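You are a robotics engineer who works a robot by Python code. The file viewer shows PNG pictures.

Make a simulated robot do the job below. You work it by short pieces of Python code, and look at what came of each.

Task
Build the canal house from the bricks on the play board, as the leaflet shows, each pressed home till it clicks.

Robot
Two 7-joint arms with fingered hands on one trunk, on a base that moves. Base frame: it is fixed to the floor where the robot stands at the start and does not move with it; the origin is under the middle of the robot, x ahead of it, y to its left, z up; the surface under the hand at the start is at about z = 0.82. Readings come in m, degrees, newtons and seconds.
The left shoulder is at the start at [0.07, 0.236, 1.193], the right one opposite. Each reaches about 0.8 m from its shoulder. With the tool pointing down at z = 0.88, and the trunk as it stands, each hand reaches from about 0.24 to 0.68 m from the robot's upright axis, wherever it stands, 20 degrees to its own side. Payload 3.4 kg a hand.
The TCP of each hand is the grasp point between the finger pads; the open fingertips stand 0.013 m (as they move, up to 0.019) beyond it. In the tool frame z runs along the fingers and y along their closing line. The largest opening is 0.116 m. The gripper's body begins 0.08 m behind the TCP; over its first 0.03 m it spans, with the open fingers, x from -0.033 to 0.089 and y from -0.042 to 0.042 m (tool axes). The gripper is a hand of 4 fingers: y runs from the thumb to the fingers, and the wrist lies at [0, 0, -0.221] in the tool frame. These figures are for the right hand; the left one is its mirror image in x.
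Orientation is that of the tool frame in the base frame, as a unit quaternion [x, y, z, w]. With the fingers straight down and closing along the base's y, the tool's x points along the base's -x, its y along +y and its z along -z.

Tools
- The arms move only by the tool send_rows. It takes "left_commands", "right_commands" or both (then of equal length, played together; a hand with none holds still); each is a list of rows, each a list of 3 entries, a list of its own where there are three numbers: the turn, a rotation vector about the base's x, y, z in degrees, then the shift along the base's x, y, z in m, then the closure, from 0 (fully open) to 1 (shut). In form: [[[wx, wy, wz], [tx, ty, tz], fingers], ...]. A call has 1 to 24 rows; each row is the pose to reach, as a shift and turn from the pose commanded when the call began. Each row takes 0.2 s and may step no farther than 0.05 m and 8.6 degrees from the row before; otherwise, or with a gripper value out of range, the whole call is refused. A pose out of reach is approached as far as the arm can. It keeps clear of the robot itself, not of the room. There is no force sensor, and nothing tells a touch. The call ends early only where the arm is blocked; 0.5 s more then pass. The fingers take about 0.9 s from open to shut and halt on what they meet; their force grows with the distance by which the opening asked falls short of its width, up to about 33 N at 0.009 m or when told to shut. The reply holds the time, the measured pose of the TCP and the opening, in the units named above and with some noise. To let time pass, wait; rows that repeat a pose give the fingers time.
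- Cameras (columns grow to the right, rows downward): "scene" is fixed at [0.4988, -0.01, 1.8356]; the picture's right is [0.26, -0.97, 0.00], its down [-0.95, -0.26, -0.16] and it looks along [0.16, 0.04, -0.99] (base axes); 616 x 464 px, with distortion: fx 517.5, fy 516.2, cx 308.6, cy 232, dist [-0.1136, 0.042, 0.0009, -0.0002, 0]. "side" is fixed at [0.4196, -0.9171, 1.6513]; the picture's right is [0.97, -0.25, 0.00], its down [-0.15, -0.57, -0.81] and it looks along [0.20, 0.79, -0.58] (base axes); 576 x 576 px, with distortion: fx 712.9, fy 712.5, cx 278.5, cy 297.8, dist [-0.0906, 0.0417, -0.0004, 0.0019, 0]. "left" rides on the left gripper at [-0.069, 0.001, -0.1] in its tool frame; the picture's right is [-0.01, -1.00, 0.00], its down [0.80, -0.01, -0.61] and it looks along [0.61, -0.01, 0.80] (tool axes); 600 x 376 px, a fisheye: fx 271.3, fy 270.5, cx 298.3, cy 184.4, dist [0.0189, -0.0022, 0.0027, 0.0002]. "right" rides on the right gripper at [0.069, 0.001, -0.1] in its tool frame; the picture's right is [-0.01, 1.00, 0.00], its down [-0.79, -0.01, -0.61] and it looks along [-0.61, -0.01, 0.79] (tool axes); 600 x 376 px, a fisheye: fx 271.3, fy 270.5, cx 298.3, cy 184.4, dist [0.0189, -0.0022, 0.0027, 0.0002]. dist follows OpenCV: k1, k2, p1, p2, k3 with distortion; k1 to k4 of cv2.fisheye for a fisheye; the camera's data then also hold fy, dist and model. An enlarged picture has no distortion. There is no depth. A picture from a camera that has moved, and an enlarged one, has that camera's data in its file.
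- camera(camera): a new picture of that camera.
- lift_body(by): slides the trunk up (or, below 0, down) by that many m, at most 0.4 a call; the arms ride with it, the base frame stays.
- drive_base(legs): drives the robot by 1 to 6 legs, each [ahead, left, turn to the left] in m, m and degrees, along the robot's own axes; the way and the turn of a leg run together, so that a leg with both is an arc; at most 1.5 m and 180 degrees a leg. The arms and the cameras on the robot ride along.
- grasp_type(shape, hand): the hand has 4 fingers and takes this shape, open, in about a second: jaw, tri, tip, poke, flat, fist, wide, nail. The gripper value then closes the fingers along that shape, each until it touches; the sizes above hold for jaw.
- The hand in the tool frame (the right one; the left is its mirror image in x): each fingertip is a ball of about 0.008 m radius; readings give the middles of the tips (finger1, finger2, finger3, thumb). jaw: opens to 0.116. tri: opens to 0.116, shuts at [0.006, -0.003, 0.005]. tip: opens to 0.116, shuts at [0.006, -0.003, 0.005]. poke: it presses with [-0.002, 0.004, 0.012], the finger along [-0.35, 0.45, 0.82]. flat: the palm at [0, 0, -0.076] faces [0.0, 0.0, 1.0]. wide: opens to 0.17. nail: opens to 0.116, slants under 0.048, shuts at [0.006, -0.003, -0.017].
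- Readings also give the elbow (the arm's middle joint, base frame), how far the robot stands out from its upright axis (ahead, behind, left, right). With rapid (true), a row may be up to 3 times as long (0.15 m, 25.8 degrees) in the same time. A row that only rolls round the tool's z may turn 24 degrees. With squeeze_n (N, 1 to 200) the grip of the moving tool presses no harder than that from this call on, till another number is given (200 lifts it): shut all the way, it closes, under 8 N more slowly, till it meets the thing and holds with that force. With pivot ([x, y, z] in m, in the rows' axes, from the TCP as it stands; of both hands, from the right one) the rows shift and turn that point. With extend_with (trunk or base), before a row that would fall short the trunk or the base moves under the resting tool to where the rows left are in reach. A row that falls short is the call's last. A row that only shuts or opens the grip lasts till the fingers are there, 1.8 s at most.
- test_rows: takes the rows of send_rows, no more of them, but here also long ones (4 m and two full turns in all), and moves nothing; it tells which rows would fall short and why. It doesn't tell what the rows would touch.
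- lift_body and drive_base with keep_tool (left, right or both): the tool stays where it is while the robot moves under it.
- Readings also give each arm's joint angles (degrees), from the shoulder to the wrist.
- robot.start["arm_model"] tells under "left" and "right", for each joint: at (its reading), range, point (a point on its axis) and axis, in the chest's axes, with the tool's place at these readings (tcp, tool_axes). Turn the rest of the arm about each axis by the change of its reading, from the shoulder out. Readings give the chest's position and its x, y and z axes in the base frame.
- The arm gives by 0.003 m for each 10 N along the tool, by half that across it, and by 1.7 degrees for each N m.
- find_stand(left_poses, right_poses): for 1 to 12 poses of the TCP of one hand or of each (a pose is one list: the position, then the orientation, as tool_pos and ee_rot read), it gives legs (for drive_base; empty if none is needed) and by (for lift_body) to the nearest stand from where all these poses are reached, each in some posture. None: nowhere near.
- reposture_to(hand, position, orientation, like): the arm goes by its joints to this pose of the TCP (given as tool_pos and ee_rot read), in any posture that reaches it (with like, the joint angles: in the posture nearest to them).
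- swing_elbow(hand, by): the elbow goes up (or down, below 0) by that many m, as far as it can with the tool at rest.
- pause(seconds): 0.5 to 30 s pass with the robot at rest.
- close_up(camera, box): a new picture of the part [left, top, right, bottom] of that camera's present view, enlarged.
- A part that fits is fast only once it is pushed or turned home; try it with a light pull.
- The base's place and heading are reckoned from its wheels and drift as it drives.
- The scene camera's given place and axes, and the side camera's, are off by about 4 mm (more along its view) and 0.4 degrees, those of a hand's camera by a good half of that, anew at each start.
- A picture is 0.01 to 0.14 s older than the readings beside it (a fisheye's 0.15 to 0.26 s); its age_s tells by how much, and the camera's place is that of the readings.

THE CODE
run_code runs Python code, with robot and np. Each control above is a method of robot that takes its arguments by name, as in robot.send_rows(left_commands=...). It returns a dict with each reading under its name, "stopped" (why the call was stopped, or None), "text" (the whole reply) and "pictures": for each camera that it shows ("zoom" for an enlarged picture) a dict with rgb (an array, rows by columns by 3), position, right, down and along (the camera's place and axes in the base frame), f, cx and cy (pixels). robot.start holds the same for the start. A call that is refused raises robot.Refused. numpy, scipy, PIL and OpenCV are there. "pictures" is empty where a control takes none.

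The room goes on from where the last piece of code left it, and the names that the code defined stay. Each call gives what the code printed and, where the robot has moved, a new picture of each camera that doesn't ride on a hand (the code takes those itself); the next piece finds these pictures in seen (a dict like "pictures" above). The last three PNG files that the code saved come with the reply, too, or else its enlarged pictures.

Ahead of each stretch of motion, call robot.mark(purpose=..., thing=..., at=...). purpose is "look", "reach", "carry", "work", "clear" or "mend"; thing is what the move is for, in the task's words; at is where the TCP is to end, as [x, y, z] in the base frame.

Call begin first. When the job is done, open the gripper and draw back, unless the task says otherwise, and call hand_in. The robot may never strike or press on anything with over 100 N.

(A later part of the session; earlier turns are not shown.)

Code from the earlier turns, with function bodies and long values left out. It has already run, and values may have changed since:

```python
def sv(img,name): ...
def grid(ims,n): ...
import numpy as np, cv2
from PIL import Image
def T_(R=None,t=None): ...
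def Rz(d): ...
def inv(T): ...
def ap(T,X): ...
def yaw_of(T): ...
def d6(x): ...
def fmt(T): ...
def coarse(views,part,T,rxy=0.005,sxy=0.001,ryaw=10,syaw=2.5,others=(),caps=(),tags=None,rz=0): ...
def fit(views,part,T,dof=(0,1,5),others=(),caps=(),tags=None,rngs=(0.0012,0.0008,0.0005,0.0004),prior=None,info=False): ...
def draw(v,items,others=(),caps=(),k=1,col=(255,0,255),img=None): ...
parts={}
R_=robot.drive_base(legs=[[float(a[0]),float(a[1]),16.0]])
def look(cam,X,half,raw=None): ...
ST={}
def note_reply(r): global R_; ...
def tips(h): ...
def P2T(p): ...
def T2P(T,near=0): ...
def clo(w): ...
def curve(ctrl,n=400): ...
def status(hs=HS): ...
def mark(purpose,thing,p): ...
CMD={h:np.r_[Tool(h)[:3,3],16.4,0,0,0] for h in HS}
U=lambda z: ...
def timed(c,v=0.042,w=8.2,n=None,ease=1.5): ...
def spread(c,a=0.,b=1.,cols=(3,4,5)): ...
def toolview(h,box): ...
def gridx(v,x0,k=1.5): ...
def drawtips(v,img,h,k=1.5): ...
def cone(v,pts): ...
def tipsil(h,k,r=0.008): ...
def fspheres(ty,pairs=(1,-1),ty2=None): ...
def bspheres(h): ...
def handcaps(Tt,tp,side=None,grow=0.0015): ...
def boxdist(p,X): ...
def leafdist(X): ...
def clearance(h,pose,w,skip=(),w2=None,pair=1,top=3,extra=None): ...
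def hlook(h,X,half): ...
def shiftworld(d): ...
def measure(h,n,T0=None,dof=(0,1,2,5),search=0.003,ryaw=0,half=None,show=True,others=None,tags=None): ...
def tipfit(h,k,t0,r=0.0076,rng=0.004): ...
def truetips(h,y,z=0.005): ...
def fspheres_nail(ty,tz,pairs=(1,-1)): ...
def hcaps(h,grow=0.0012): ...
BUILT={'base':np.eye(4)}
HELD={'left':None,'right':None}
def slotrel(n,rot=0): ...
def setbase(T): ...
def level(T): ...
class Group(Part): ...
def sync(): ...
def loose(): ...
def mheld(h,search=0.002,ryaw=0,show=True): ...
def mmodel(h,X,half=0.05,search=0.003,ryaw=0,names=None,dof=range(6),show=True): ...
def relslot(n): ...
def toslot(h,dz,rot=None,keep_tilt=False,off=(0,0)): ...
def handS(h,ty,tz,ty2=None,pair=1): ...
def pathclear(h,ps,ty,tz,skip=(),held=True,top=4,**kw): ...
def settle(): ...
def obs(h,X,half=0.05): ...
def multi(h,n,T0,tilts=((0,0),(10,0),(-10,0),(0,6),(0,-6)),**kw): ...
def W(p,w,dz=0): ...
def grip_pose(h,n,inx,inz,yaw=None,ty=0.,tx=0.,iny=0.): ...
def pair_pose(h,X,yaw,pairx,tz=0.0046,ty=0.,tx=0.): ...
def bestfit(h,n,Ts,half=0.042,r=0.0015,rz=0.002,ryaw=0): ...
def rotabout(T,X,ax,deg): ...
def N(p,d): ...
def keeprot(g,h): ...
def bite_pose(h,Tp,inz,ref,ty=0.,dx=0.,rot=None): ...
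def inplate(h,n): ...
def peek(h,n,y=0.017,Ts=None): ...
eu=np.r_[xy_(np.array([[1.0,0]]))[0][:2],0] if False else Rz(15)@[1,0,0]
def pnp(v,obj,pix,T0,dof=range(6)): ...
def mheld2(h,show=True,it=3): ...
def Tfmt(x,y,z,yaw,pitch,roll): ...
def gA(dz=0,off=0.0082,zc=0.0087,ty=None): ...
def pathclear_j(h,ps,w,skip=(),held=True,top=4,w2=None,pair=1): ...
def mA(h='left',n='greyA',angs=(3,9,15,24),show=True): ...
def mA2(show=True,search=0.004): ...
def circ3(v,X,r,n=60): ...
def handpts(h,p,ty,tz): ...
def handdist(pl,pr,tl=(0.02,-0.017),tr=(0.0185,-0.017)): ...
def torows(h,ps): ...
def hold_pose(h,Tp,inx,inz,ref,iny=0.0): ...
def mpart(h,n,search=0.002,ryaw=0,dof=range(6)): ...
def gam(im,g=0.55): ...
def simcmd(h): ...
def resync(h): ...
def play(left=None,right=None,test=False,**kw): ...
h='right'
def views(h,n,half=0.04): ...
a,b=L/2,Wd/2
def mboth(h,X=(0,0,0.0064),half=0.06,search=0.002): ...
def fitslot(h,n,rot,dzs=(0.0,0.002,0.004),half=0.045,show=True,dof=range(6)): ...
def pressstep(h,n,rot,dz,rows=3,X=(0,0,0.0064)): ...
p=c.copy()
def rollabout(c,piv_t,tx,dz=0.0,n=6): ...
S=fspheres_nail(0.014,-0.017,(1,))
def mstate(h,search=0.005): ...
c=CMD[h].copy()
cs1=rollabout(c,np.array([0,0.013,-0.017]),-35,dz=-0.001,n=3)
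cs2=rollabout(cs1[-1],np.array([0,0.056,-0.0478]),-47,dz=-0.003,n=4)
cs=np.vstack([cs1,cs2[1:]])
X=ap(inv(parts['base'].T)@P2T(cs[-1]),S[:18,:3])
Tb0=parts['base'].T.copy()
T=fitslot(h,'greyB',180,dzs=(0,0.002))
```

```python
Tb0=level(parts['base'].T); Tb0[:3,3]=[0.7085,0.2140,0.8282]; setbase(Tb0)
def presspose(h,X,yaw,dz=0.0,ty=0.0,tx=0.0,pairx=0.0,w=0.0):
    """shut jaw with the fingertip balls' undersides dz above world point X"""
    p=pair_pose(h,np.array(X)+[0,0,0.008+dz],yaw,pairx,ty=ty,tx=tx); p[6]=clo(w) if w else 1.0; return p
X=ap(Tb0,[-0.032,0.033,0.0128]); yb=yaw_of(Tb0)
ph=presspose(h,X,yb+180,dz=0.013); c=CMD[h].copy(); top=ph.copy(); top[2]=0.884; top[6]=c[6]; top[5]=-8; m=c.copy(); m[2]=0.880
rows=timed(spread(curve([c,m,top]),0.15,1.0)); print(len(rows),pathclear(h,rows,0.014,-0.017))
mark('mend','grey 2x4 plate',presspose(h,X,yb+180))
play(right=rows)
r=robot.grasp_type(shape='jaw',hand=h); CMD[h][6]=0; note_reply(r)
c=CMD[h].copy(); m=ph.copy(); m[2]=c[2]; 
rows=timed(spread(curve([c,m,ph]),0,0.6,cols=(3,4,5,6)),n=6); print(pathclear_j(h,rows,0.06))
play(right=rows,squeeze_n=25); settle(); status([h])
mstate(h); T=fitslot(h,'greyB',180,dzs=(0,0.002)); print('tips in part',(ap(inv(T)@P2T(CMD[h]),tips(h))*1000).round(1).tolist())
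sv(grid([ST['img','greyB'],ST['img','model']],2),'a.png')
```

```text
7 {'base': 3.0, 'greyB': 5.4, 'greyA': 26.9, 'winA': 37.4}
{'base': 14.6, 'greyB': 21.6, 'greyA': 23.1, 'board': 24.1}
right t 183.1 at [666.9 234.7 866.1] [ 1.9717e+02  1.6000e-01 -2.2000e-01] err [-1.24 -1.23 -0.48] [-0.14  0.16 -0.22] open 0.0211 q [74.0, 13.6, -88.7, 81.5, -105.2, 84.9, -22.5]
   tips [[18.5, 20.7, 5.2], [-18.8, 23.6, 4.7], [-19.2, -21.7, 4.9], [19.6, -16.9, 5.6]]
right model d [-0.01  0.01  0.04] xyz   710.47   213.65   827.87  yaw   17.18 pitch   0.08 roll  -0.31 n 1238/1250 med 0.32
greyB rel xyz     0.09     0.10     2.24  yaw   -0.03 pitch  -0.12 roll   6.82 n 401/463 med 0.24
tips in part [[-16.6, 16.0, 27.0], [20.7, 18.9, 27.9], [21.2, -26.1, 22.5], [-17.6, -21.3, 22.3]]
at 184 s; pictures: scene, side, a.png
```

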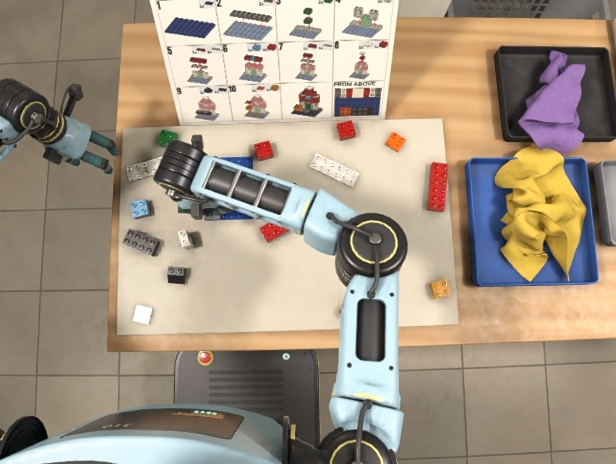

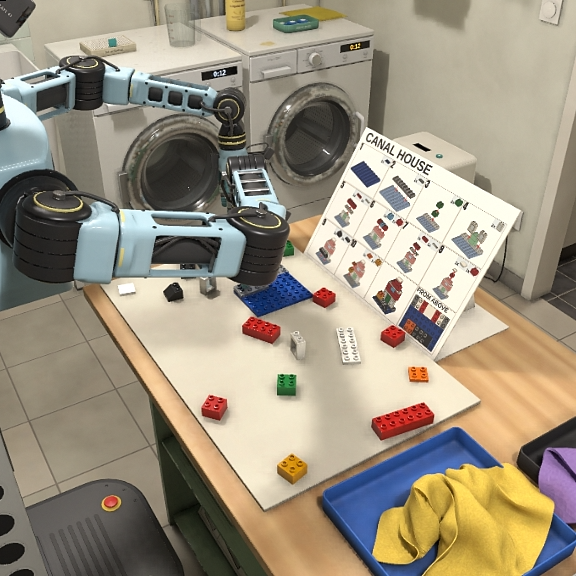

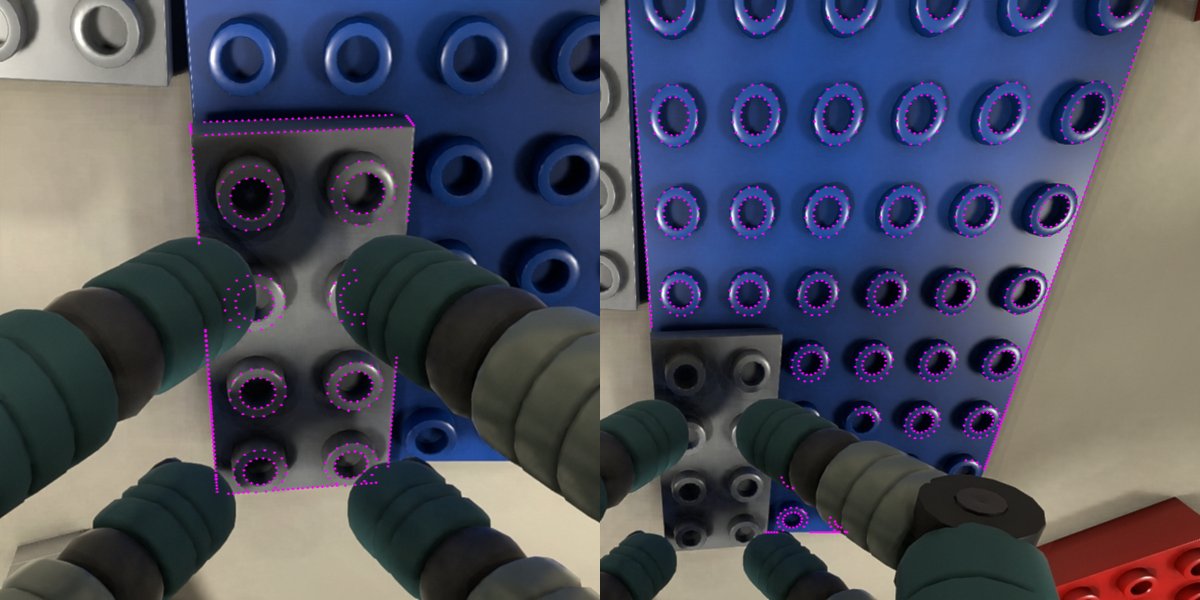

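```python
Tb0=parts['base'].T; yb=yaw_of(Tb0); X=ap(Tb0,[-0.032,0.033,0.0128])
p=presspose(h,X,yb+180,dz=-0.007); c=CMD[h].copy(); m=presspose(h,X,yb+180,dz=0.008)
mark('work','grey 2x4 plate',p)
play(right=np.vstack([[m,m],timed(curve([m,p]),n=4)]),squeeze_n=25); settle(); status([h])
Tb1=Tb0.copy(); Tb1[2,3]-=R_['right_tool_pos'][2]-CMD[h][2]; setbase(Tb1)
mstate(h); T=fitslot(h,'greyB',180,dzs=(0,0.002)); print('tips in part',(ap(inv(T)@P2T(CMD[h]),tips(h))*1000).round(1).tolist())
sv(grid([ST['img','greyB'],ST['img','model']],2),'a.png')
```

```text
right t 186.3 at [669.3 233.7 857.4] [ 1.977e+02 -2.900e-01 -1.800e-01] err [-0.8  -2.07 11.22] [ 0.52 -0.29 -0.18] open 0.0 q [73.1, 12.7, -89.3, 78.6, -105.4, 83.8, -24.7]
   tips [[18.5, 5.4, 5.8], [-19.2, -1.3, -1.5], [-18.5, -4.6, 4.0], [17.6, 1.5, -0.4]]
right model d [-0.06  0.12  0.01] xyz   704.42   216.28   814.06  yaw   14.05 pitch   0.37 roll  -1.04 n 574/1292 med 0.74
greyB rel xyz     2.54    -0.20     0.58  yaw   -0.97 pitch  -3.45 roll  -5.62 n 88/221 med 0.47
tips in part [[-20.9, 10.8, 17.4], [16.8, 7.9, 27.2], [16.6, 3.9, 22.1], [-20.0, 7.8, 24.1]]
at 190 s; pictures: scene, side, a.png
```

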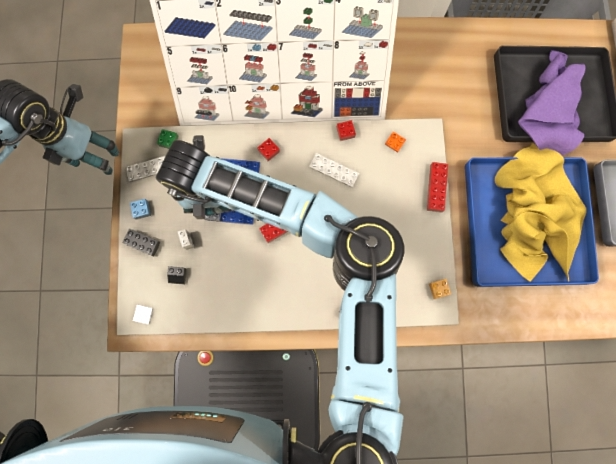

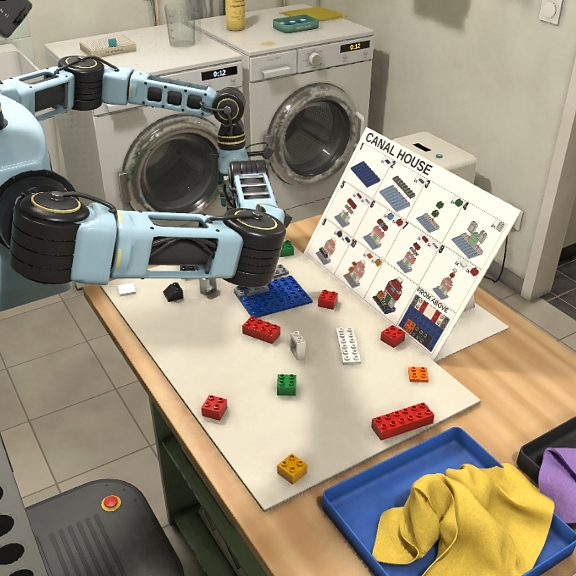

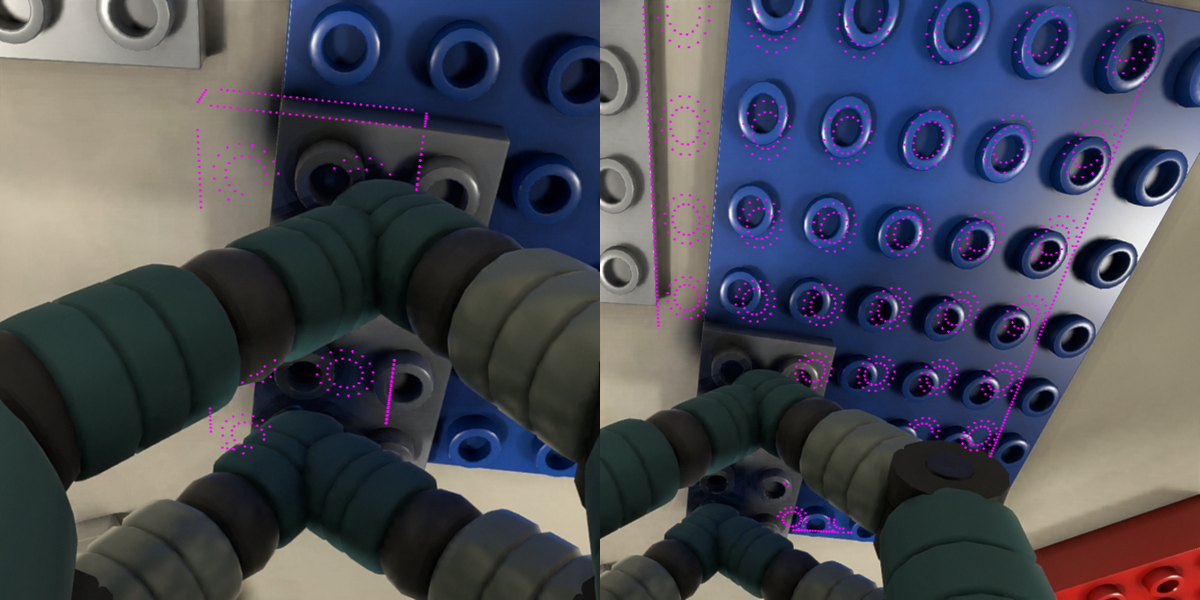

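```python
c=CMD[h].copy(); p=c.copy(); p[2]+=0.024; q=p.copy(); q[2]+=0.012; q[6]=clo(0.040)
mark('clear','grey 2x4 plate',q)
play(right=np.vstack([timed(curve([c,p]),n=2),timed(curve([p,q]),n=2)]),squeeze_n=8); settle(); status([h])
def findbase(h,Tguess,names=None,X=(0,0,0.0064),half=0.075,r=0.02,yaws=(-12,-6,0,6)):
    g=Group(names or BUILT); v=hlook(h,ap(Tguess,X),half); caps=hcaps(h); res=[]
    for yw in yaws:
        for dx in(-r/2,r/2):
            for dy in(-r/2,r/2):
                T=Tguess@T_(Rz(yw),[dx,dy,0]); T=coarse([v],g,T,rxy=r/2,sxy=0.00125,rz=0,ryaw=3,syaw=1.5,others=[],caps=caps)
                T,st,ms=fit([v],g,T,dof=(0,1,2,5),others=[],caps=caps,info=True); res.append((st['n']/(0.2+st['med']),T,st))
    res.sort(key=lambda x:-x[0])
    for s,T,st in res[:4]: print(round(s),fmt(T),st)
    setbase(res[0][1]); return res[0][1]
Tg=level(Tb0); Tg[:3,3]=[0.712,0.2,0.828]
findbase(h,Tg); mstate(h,0.002); T=fitslot(h,'greyB',180,dzs=(0,0.002))
sv(grid([ST['img','greyB'],ST['img','model']],2),'a.png'); Image.fromarray(ST[h,'raw']['rgb']).resize((1200,752),Image.LANCZOS).save('b.png')
```

```text
right t 192.0 at [670.  234.8 882.2] [1.9696e+02 1.5000e-01 7.0000e-02] err [-0.1  -1.    0.09] [-0.22  0.15  0.07] open 0.0394 q [75.5, 13.5, -87.9, 81.6, -104.1, 86.6, -22.3]
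   tips [[18.1, 27.5, 5.5], [-20.1, 28.6, 4.5], [-19.2, -28.6, 4.9], [19.2, -28.0, 4.7]]
4587 xyz   705.88   204.52   827.36  yaw   10.12 pitch   0.00 roll   0.00 {'n': 2067, 'nvis': 2096, 'med': 0.2505927196462562}
4575 xyz   705.88   204.52   827.36  yaw   10.12 pitch   0.00 roll   0.00 {'n': 2066, 'nvis': 2096, 'med': 0.25155913727821844}
3615 xyz   721.64   207.33   827.33  yaw   10.13 pitch   0.00 roll   0.00 {'n': 1706, 'nvis': 2007, 'med': 0.271961518274923}
3589 xyz   721.64   207.33   827.34  yaw   10.13 pitch   0.00 roll   0.00 {'n': 1709, 'nvis': 2006, 'med': 0.2761616337474469}
right model d [-0.  0.  0.] xyz   705.84   204.52   827.47  yaw   10.11 pitch   0.13 roll   0.09 n 1480/1493 med 0.28
greyB rel xyz     0.26     0.02     0.49  yaw   -0.23 pitch  -0.29 roll   0.13 n 506/521 med 0.26
at 192 s; pictures: scene, side, a.png, b.png
```

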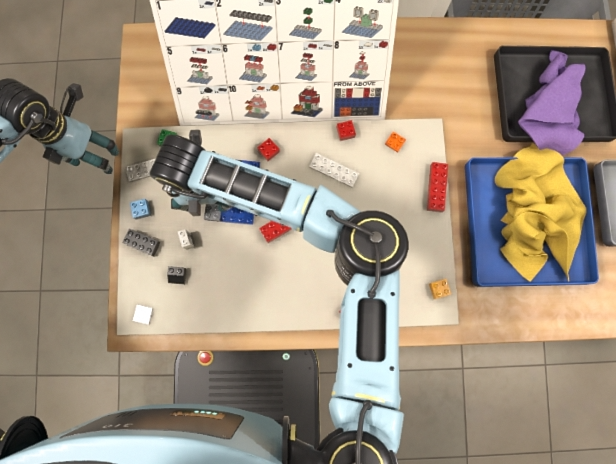

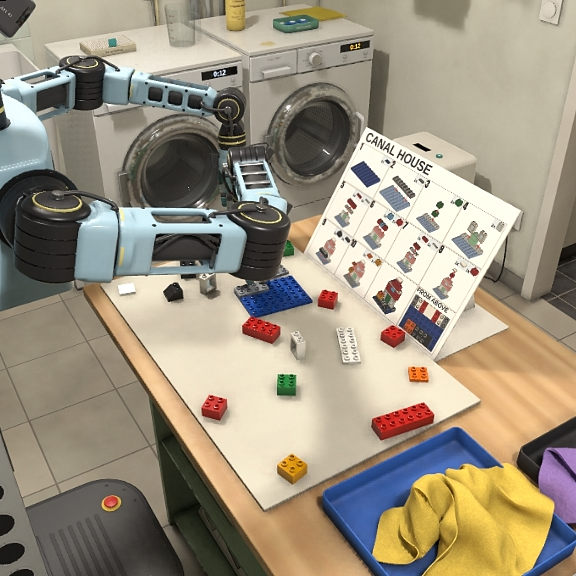

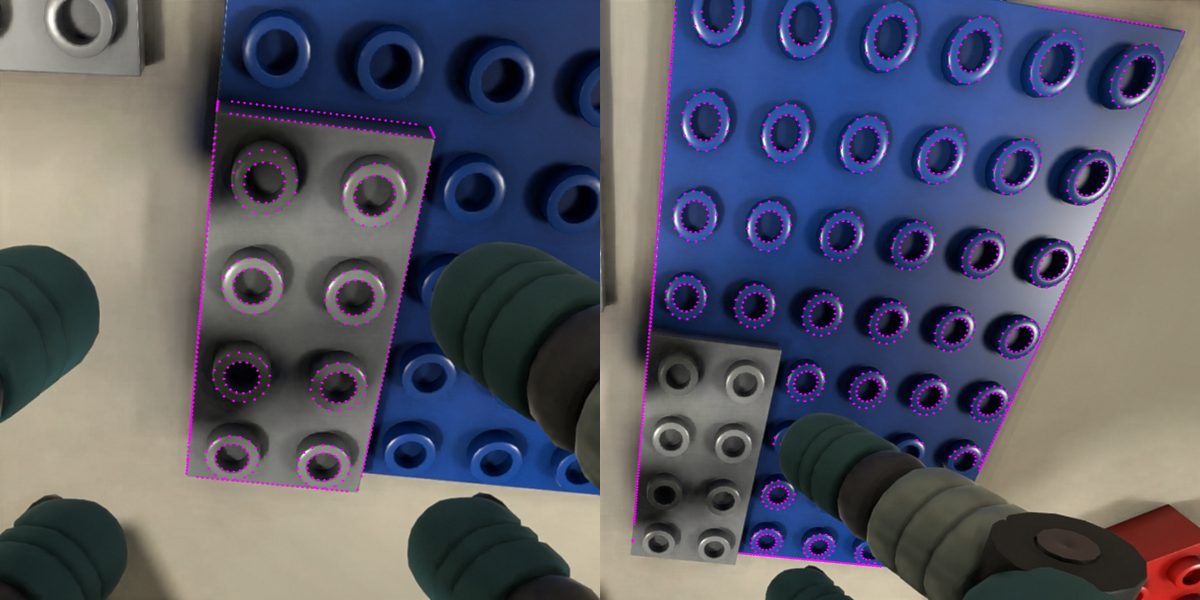

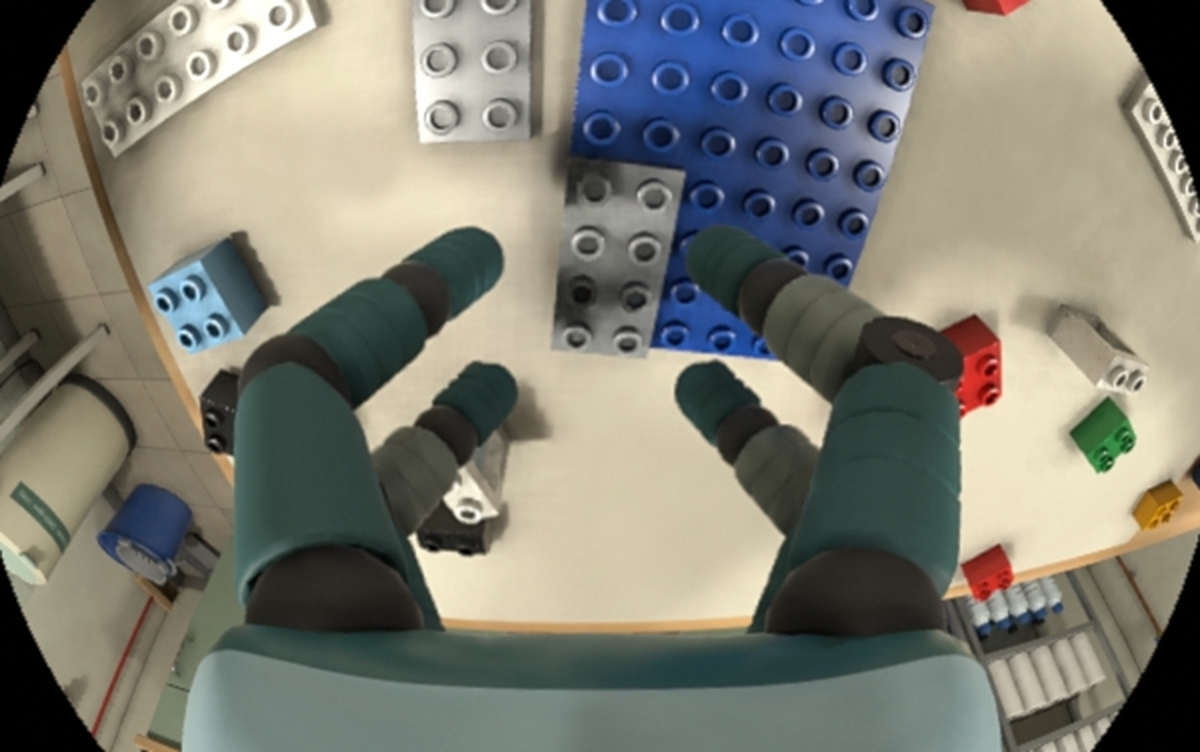

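```python
T0=level(parts['greyA'].T); T0[:3,3]=[0.7265,0.286,parts['base'].T[2,3]]
T=measure(h,'greyA',T0,dof=(0,1,5),search=0.005,ryaw=4); parts['greyA'].T=T
print('greyA corners in base',(ap(inv(parts['base'].T)@T,[[x,y,0] for x in(-a,a) for y in(-b,b)])*1000).round(1).tolist())
def scenefit(n,r=0.012,ry=30,cams=('scene',)):
    T0=level(parts[n].T); T0[2,3]=0.828; vs=[look(c,T0[:3,3],0.06) for c in cams]
    Tt=coarse(vs,parts[n],T0,rxy=r,sxy=0.0015,rz=0,ryaw=ry,syaw=3,others=[],caps=[])
    Tt,st,ms=fit(vs,parts[n],Tt,dof=(0,1,5),others=[],caps=[],info=True); print(n,fmt(Tt),st,'d',np.round((Tt[:3,3]-T0[:3,3])*1000,1)); parts[n].T=Tt
    return cv2.resize(draw(vs[0],[(parts[n],Tt)],[],[]),(600,450))
im=scenefit('redA',0.012,45,('scene','side'))
T=parts['greenB'].T
def cagepose(h,Tp,hh,ref,dz=0.0,w=None,sq=True):
    """four-finger grip, hand centred on the part, ball centres hh above its underside"""
    ks=(0,90,180,270) if sq else (0,180); yw=min([(yaw_of(Tp)+k-ref+180)%360-180+ref for k in ks],key=lambda y:abs(y-ref))
    p=np.r_[Tp[:2,3],Tp[2,3]+hh+0.0048+dz,yw,0,0,CMD[h][6] if w is None else clo(w)]; return p
gh=cagepose(h,T,0.0115,175,dz=0.020,w=0.043); c=CMD[h].copy(); m1=c.copy(); m1[2]=0.915; m2=gh.copy(); m2[2]=0.915
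rows=timed(spread(curve([c,m1,m2,gh]),0.1,0.8)); print(len(rows),pathclear_j(h,rows,0.043),pathclear_j(h,[cagepose(h,T,0.0115,175)],0.043))
mark('reach','green 2x2 brick',cagepose(h,T,0.0115,175))
play(right=rows,squeeze_n=8); settle(); status([h])
T=mpart(h,'greenB',0.004,3,dof=(0,1,2,5)); sv(grid([ST['img','greenB'],cv2.resize(im,(600,600))],2),'a.png')
```

```text
right greyA d [-2.52  0.05  0.  ] xyz   723.98   286.05   827.47  yaw -165.65 pitch   0.00 roll   0.00 n 391/394 med 0.63
greyA corners in base [[62.6, 95.1, -0.0], [64.9, 63.8, 0.1], [-0.6, 90.4, -0.1], [1.7, 59.1, -0.1]]
redA xyz   805.82   157.89   828.00  yaw  -33.89 pitch   0.00 roll   0.00 {'n': 596, 'nvis': 636, 'med': 0.38448527220563905} d [ 5.3 -8.   0. ]
10 {'greenB': 10.8, 'board': 21.0, 'winB': 23.3, 'winA': 37.6} {'board': 1.0, 'greenB': 6.2, 'winB': 22.9, 'redC': 68.6}
right t 195.6 at [664.4 -58.7 863.3] [ 1.6291e+02  3.0000e-02 -5.0000e-02] err [ 1.18 -0.82 -0.25] [-0.42  0.03 -0.05] open 0.0425 q [65.9, 72.0, -84.9, 120.7, -105.8, 78.5, -6.7]
   tips [[19.6, 29.8, 5.3], [-19.5, 28.5, 4.5], [-18.8, -28.9, 4.0], [19.5, -29.4, 5.4]]
right greenB d [-0.02  0.03 -0.08] xyz   664.30   -59.10   828.48  yaw -106.32 pitch   0.00 roll   0.00 n 275/291 med 0.31
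   in tool xyz     1.42     0.85    35.03  yaw   89.65 pitch   0.00 roll -180.00
   tips in part [[29.1, 18.0, 29.7], [27.5, -21.1, 30.5], [-29.9, -20.0, 31.0], [-30.1, 18.3, 29.6]]
at 196 s; pictures: scene, side, a.png
```

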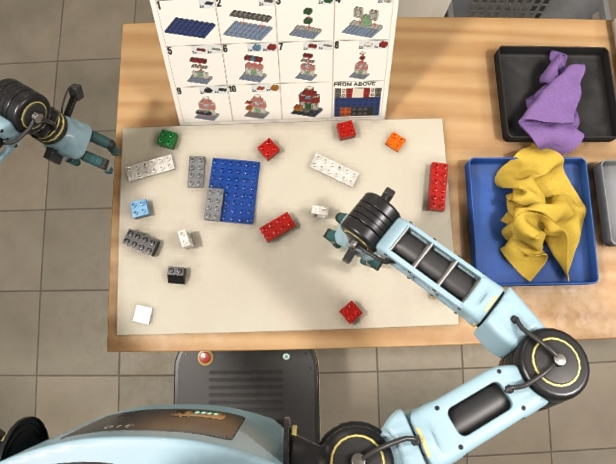

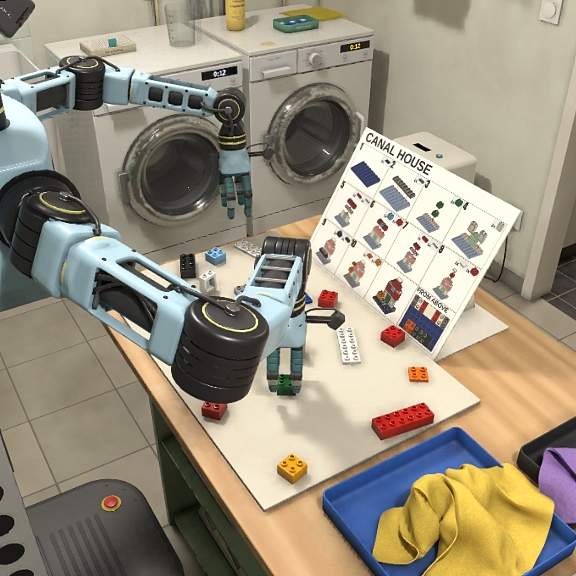

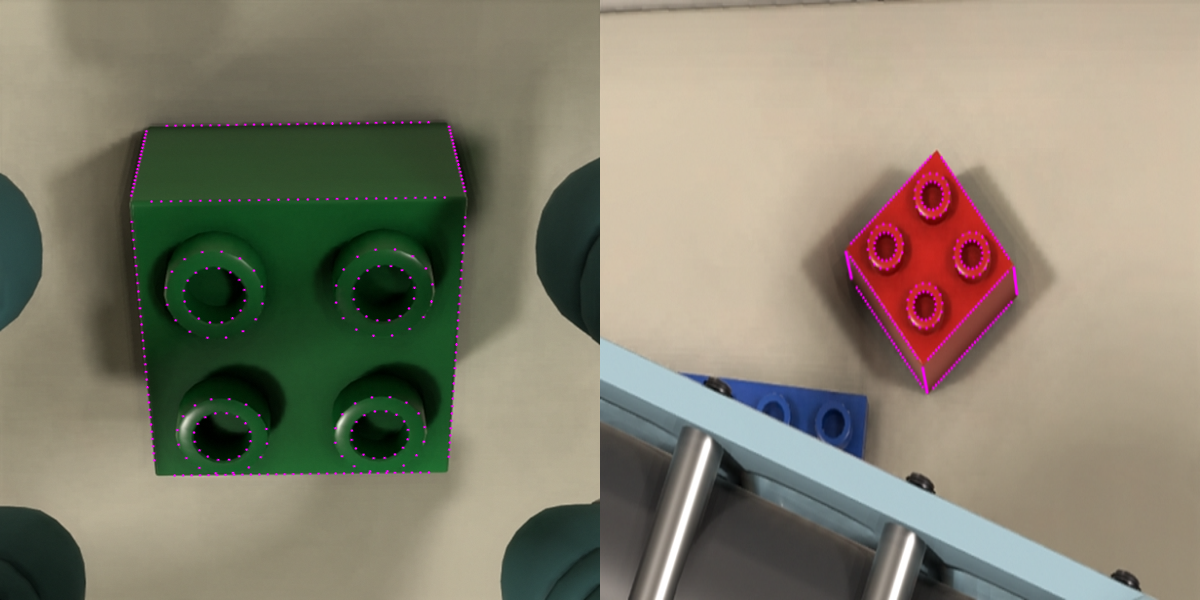

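```python
c=CMD[h].copy(); g=cagepose(h,T,0.0112,163,w=0.039)
play(right=np.vstack([timed(curve([c,g]),n=4),[W(g,0.032),W(g,0.027),W(g,0.022)]]),squeeze_n=8); print((tips(h)*1000).round(1).tolist()); settle(); status([h])
T=mpart(h,'greenB',0.002); sv(views(h,'greenB'),'a.png')
```

```text
[[18.7, 14.6, 3.4], [-18.7, 13.4, 3.1], [-18.7, -12.6, 3.1], [18.5, -15.8, 3.1]]
right t 199.1 at [664.6 -60.1 844.2] [ 1.6348e+02 -1.1000e-01  5.0000e-02] err [ 0.27 -1.04 -0.25] [-0.2  -0.11  0.05] open 0.0198 q [64.0, 71.3, -86.0, 118.8, -107.6, 76.0, -7.7]
   tips [[18.5, 17.0, 3.8], [-19.4, 17.2, 4.1], [-19.0, -17.3, 4.4], [17.5, -18.2, 4.1]]
right greenB d [-0.6   0.56 -0.64] xyz   666.74   -55.89   827.26  yaw -111.71 pitch   5.48 roll  -0.61 n 88/233 med 1.07
   in tool xyz     1.44    -3.77    17.22  yaw   95.39 pitch  -5.48 roll 179.39
   tips in part [[17.7, 18.8, 15.4], [21.5, -18.9, 15.0], [-12.7, -21.7, 11.4], [-17.1, 14.5, 11.7]]
at 199 s; pictures: scene, side, a.png
```

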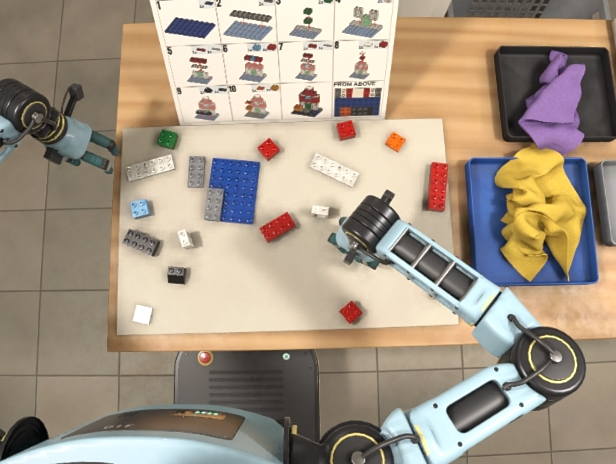

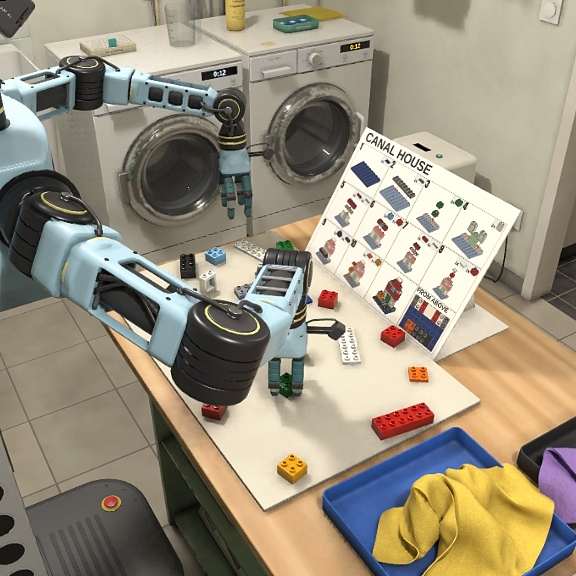

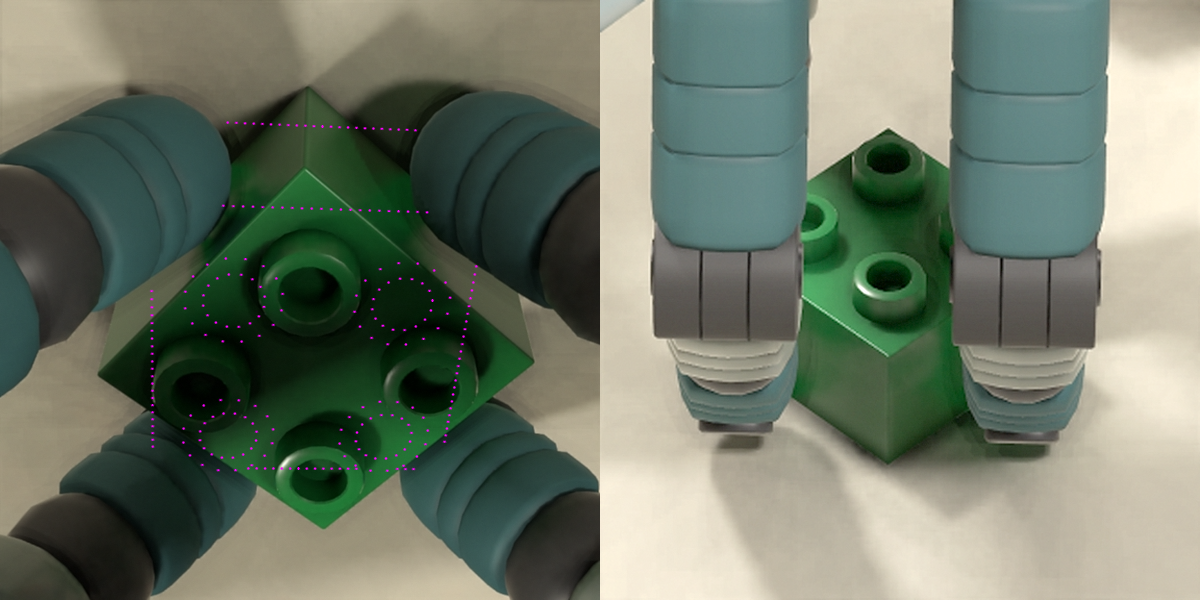

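```python
c=CMD[h].copy(); g=W(c,0.016,0.0005); g2=W(g,0.007)
play(right=[g,W(g,0.0115),g2,g2],squeeze_n=8); print((tips(h)*1000).round(1).tolist())
T0=T_(Rz(CMD[h][3]+45),[*CMD[h][:2],0.8283]); HELD[h]=('greenB',inv(P2T(CMD[h]))@T0)
p=g2.copy(); p[2]+=0.02
mark('carry','green 2x2 brick',parts['greyA'].T[:3,3]+[0,0,0.025])
play(right=timed(curve([g2,p]),n=3)); settle(); status([h])
sync(); T=measure(h,'greenB',dof=range(6),search=0.003,ryaw=6); HELD[h]=('greenB',inv(P2T(CMD[h]))@T); T=mheld2(h); print('tips in part',(ap(inv(HELD[h][1]),tips(h))*1000).round(1).tolist())
sv(views(h,'greenB'),'a.png')
```

```text
[[19.9, 6.7, 1.1], [-19.2, 7.9, 2.7], [-18.5, -7.3, 2.0], [19.0, -8.8, 2.7]]
right t 202.3 at [665.5 -60.8 865.4] [ 1.635e+02 -1.400e-01  4.000e-02] err [ 1.23 -1.74  0.38] [-0.18 -0.14  0.04] open 0.0063 q [65.6, 72.4, -84.3, 120.2, -105.4, 78.6, -8.1]
   tips [[19.4, 8.6, 4.4], [-19.0, 9.0, 2.9], [-19.2, -7.9, 3.3], [19.0, -8.1, 3.8]]
right greenB d [-0.55 -0.34 -0.84] xyz   663.74   -59.44   847.46  yaw -153.26 pitch  -2.13 roll   0.95 n 176/183 med 0.23
right greenB d [-0.01 -0.01 -0.01] xyz   663.72   -59.45   847.46  yaw -153.24 pitch  -2.16 roll   0.96 n 171/183 med 0.23
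   in tool xyz    -0.46     0.50    17.53  yaw  136.92 pitch   2.16 roll -179.04 moved [-0.02  0.01  0.01]
tips in part [[-8.5, 19.7, 13.1], [19.9, -6.2, 14.0], [8.5, -18.7, 14.2], [-19.6, 7.3, 14.4]]
at 202 s; pictures: scene, side, a.png
```

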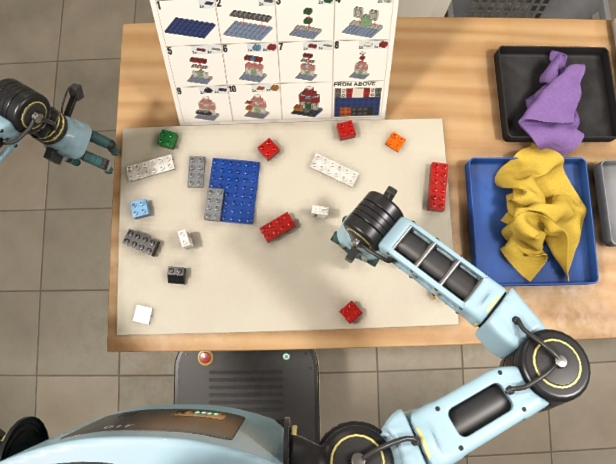

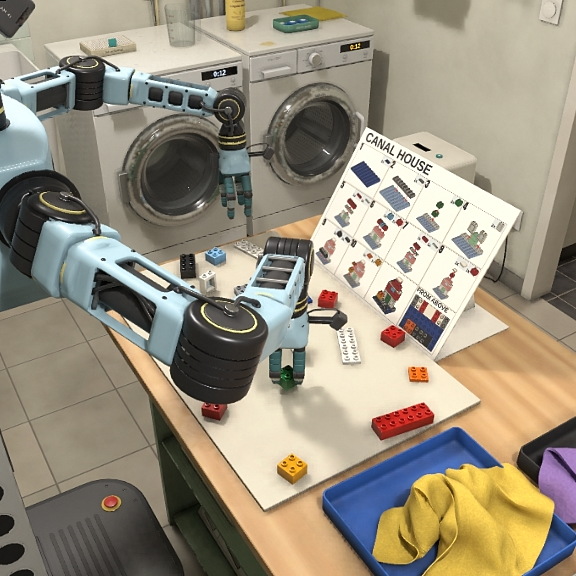

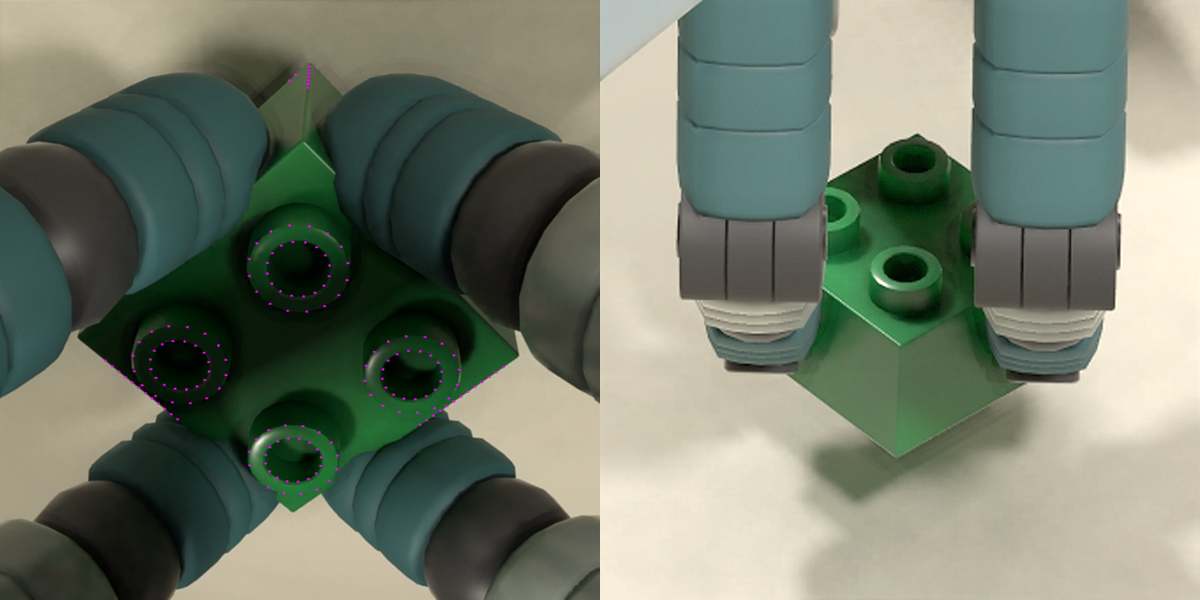

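```python
def sym(Tt,Tp,sq=True):
    ks=(0,90,180,270) if sq else (0,180)
    return min([Tt@T_(Rz(k)) for k in ks],key=lambda T:abs((yaw_of(T)-yaw_of(Tp)+180)%360-180))
def goal(h,Tt,dz=0.0,off=(0,0),keep_tilt=False):
    n,H=HELD[h]; Tg=Tt.copy(); Tg[:3,3]+=Rz(yaw_of(parts['base'].T))@[off[0],off[1],dz]
    p=T2P(Tg@inv(H),CMD[h][3])
    if keep_tilt: p[4:6]=CMD[h][4:6] if keep_tilt is True else keep_tilt; p[:3]+=Tg[:3,3]-(P2T(p)@H)[:3,3]
    return np.r_[p,CMD[h][6]]
def relto(T,Tt):
    """T relative to Tt, in axes turned to the base plate's"""
    k=round(((yaw_of(Tt)-yaw_of(parts['base'].T)+180)%360-180)/90)*90; A=Tt@T_(Rz(-k))
    return inv(A)@T@T_(Rz(-k))
def tgtA(): 
    T=parts['greyA'].T; s=-1 if (T[:3,0]@eu)>0 else 1
    return sym(T@T_(None,[s*0.032,0,0.0064]),parts['greenB'].T)
gh=goal(h,tgtA(),0.020); print(np.round(gh,4))
c=CMD[h].copy(); m1=c.copy(); m1[2]=0.925; m2=gh.copy(); m2[2]=0.915
rows=timed(spread(curve([c,m1,m2,gh]),0.1,0.8)); print(len(rows),pathclear_j(h,rows,0.002),pathclear_j(h,[goal(h,tgtA())],0.002,held=False),handdist(CMD['left'],gh,(0.036,0.005),(0.01,0.005)))
play(right=rows); settle(); status([h])
T=mheld2(h); print('tips in part',(ap(inv(HELD[h][1]),tips(h))*1000).round(1).tolist())
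T=mpart(h,'greyA',0.004,2); print('rel',fmt(relto(parts['greenB'].T,tgtA())))
sv(grid([ST['img','greenB'],ST['img','greyA']],2),'a.png')
```

```text
[  0.6931   0.2779   0.8714 151.2289   0.925   -2.1762   0.9397]
11 {'greyA': 15.9, 'greyB': 16.2, 'base': 20.7, 'board': 24.4} {'greyA': 0.8, 'base': 5.7, 'greyB': 5.7, 'board': 8.3} 84.9117284955871
right t 206.6 at [695.4 277.4 869.7] [150.89   0.98  -2.12] err [ 2.34 -0.53 -1.67] [-0.33  0.05  0.06] open 0.008 q [74.7, 3.9, -86.9, 66.3, -106.6, 83.9, 18.2]
   tips [[19.2, 10.6, 4.6], [-19.2, 10.4, 3.5], [-18.9, -10.5, 4.0], [19.3, -10.2, 4.3]]
right greenB d [-0.  0. -0.] xyz   693.28   278.04   853.38  yaw -165.85 pitch   1.03 roll  -0.06 n 199/199 med 0.29
   in tool xyz    -0.17     0.45    18.03  yaw  137.10 pitch   1.13 roll -179.10 moved [ 0.29 -0.05  0.5 ]
tips in part [[-7.0, 20.8, 13.2], [21.0, -5.4, 14.2], [6.5, -20.6, 14.2], [-21.2, 5.7, 14.1]]
right greyA d [ 0.03  0.05 -0.12] xyz   722.97   286.41   830.54  yaw -165.58 pitch   0.17 roll   0.53 n 312/322 med 0.32
   in tool xyz    21.46   -20.28    42.02  yaw  136.84 pitch   1.99 roll -178.52
   tips in part [[24.1, 21.9, 36.0], [52.0, -4.5, 36.9], [37.4, -19.5, 37.3], [9.8, 6.8, 37.2]]
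rel xyz     1.23    -0.93    16.52  yaw   -0.28 pitch  -0.86 roll   0.59
at 207 s; pictures: scene, side, a.png
```

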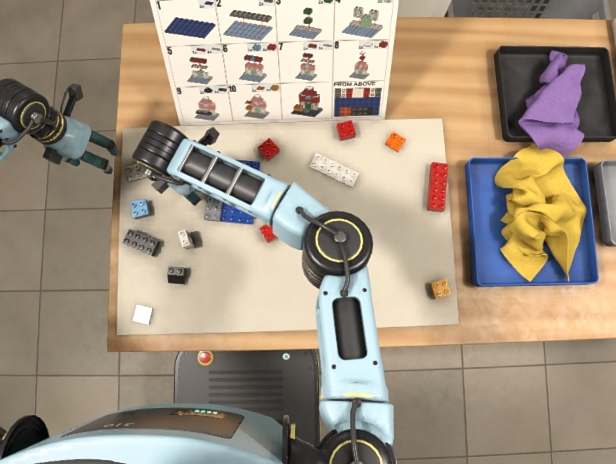

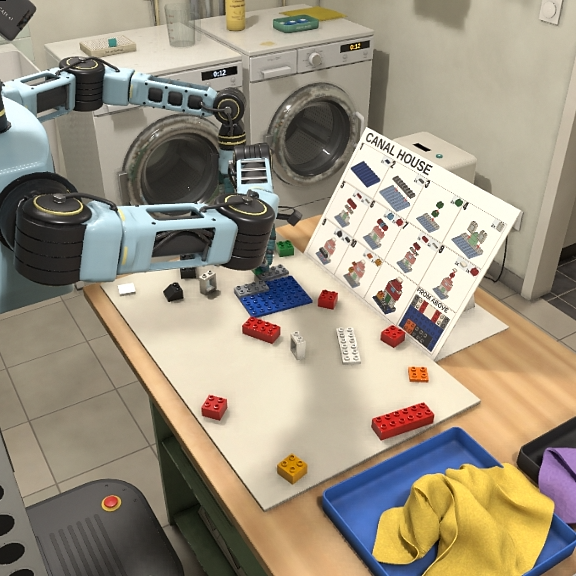

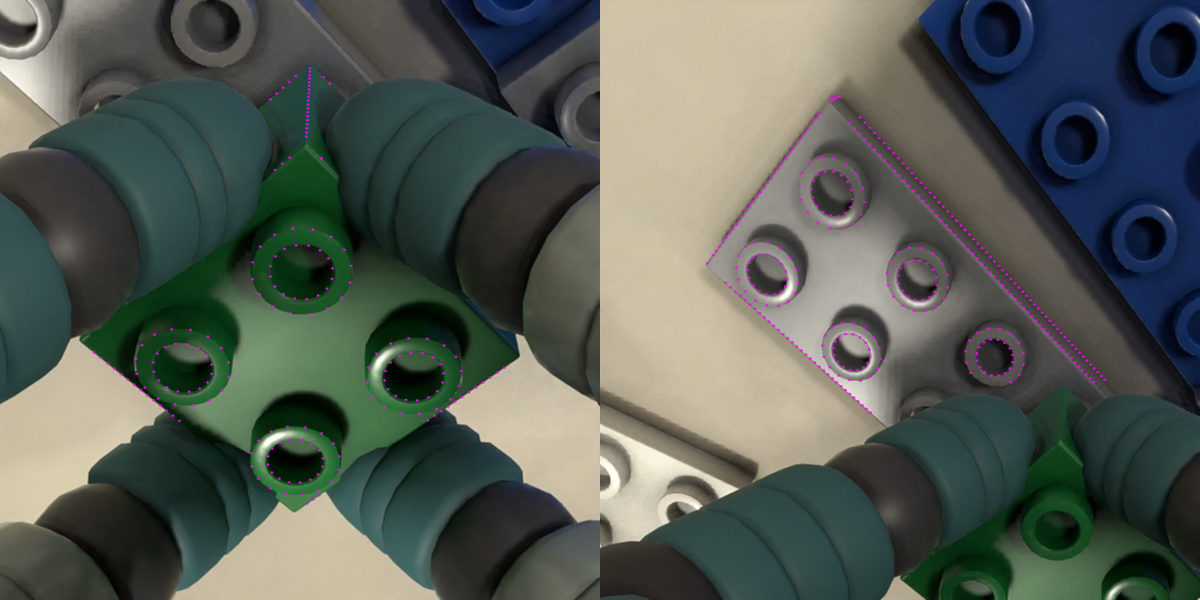

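```python
parts['greyA'].T=level(parts['greyA'].T)
c=CMD[h].copy(); g=goal(h,tgtA(),0.0065)
play(right=timed(curve([c,g]),n=3)); settle(); status([h])
T=mheld2(h); T=mpart(h,'greyA',0.002,0); print('rel',fmt(relto(parts['greenB'].T,tgtA())))
sv(grid([ST['img','greenB'],ST['img','greyA']],2),'a.png')
```

```text
right t 208.3 at [693.1 277.7 860.2] [151.37   0.49  -1.28] err [ 1.08 -0.68 -1.31] [-0.14  0.27  0.15] open 0.0063 q [74.0, 3.0, -87.2, 64.4, -106.2, 83.6, 16.7]
   tips [[19.2, 10.6, 4.6], [-19.2, 10.4, 3.5], [-18.7, -9.4, 3.9], [18.9, -10.2, 3.9]]
right greenB d [-0.01 -0.   -0.01] xyz   692.08   278.38   843.25  yaw -166.34 pitch  -0.80 roll   1.65 n 196/198 med 0.35
   in tool xyz    -0.05     0.45    18.22  yaw  137.87 pitch   1.92 roll -177.44 moved [0.12 0.01 0.2 ]
right greyA d [ 0.    0.02 -0.03] xyz   723.49   286.05   828.90  yaw -165.78 pitch  -0.08 roll   0.32 n 305/315 med 0.20
   in tool xyz    23.85   -20.90    33.20  yaw  137.30 pitch   1.21 roll -178.77
   tips in part [[25.4, 20.6, 27.6], [53.5, -5.6, 28.7], [39.7, -19.8, 28.9], [11.5, 5.1, 29.0]]
rel xyz    -0.35     0.20     7.90  yaw   -0.55 pitch   0.72 roll  -1.32
at 208 s; pictures: scene, side, a.png
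```

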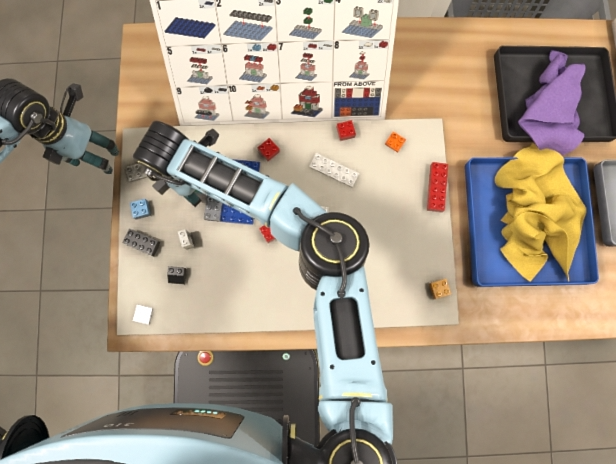

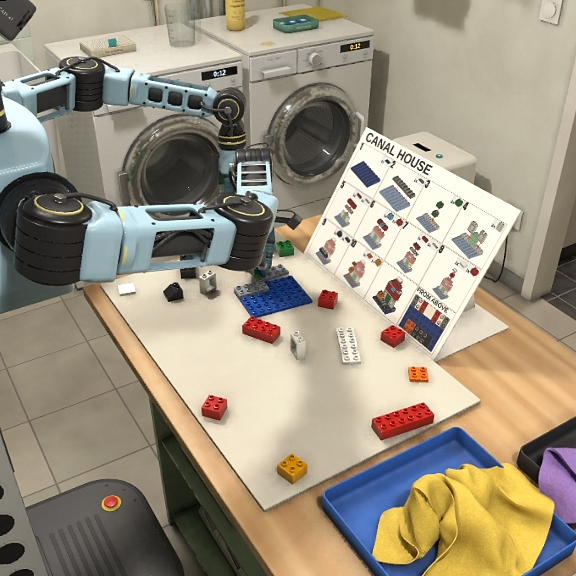

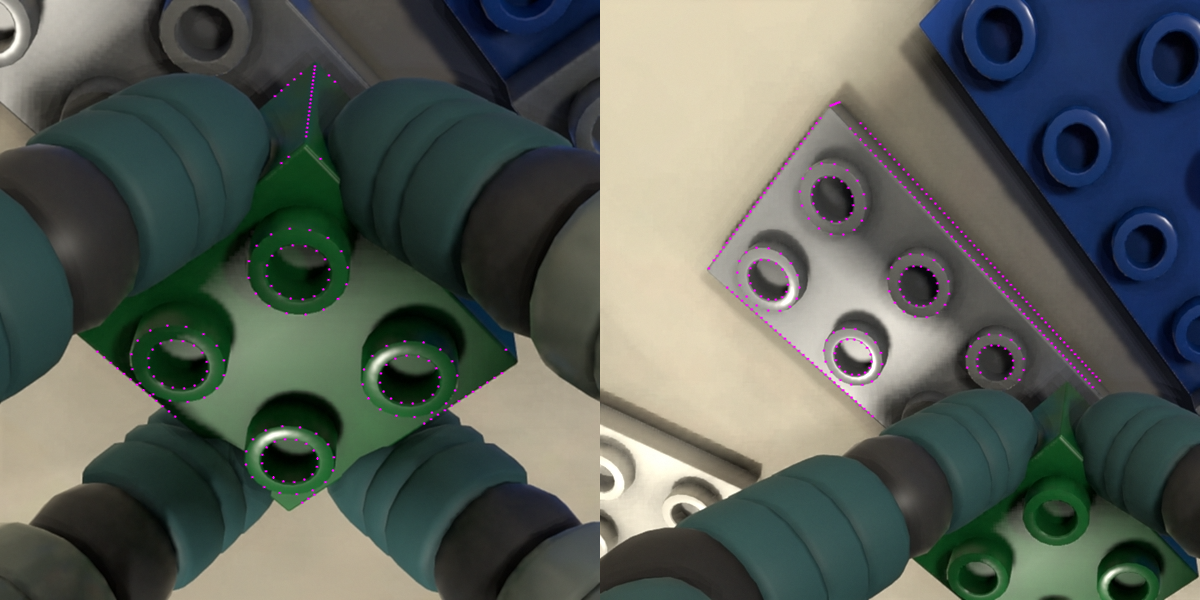

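```python
parts['greyA'].T=level(parts['greyA'].T)
c=CMD[h].copy(); g1=goal(h,tgtA(),0.003,keep_tilt=True); g=goal(h,tgtA(),-0.0045,keep_tilt=True)
mark('work','green 2x2 brick',g)
play(right=np.vstack([timed(curve([c,g1]),n=2),timed(curve([g1,g]),n=2)])); settle(); status([h])
sync(); T=measure(h,'greenB',dof=range(6),search=0.004,ryaw=2,show=False); HELD[h]=('greenB',inv(P2T(CMD[h]))@T); T=mheld2(h); print('tips in part',(ap(inv(HELD[h][1]),tips(h))*1000).round(1).tolist())
T=mpart(h,'greyA',0.004,2); print('rel',fmt(relto(parts['greenB'].T,tgtA())))
sv(grid([ST['img','greenB'],ST['img','greyA']],2),'a.png')
```

```text
right t 210.3 at [692.6 277.5 850.5] [152.02   0.61  -1.35] err [ 0.14 -0.75  1.49] [-0.04  0.4   0.08] open 0.0056 q [73.1, 2.5, -87.8, 63.3, -106.8, 82.4, 15.8]
   tips [[19.4, 10.7, 4.8], [-19.0, 9.7, 5.0], [-19.5, -8.1, 5.1], [18.9, -10.2, 3.9]]
right greenB d [-0.  0. -0.] xyz   694.11   278.90   834.31  yaw -168.31 pitch   9.41 roll  -4.61 n 203/211 med 0.32
   in tool xyz     1.08    -1.03    14.75  yaw  140.21 pitch  -8.33 roll 176.37 moved [ 2.77 -3.25 -2.  ]
tips in part [[-7.9, 20.1, 10.2], [20.7, -5.4, 12.6], [9.8, -19.3, 10.0], [-20.9, 3.8, 8.2]]
right greyA d [ 0.02  0.06 -0.07] xyz   725.01   285.68   826.33  yaw -167.48 pitch  -0.42 roll   0.16 n 289/300 med 0.21
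   in tool xyz    25.17   -21.29    23.33  yaw  139.55 pitch   1.51 roll -178.89
   tips in part [[25.6, 20.9, 17.5], [54.2, -4.7, 17.0], [43.0, -18.6, 17.5], [12.5, 4.7, 19.0]]
rel xyz     0.31     0.05     1.35  yaw   -0.86 pitch  -9.82 roll   4.78
at 210 s; pictures: scene, side, a.png
```

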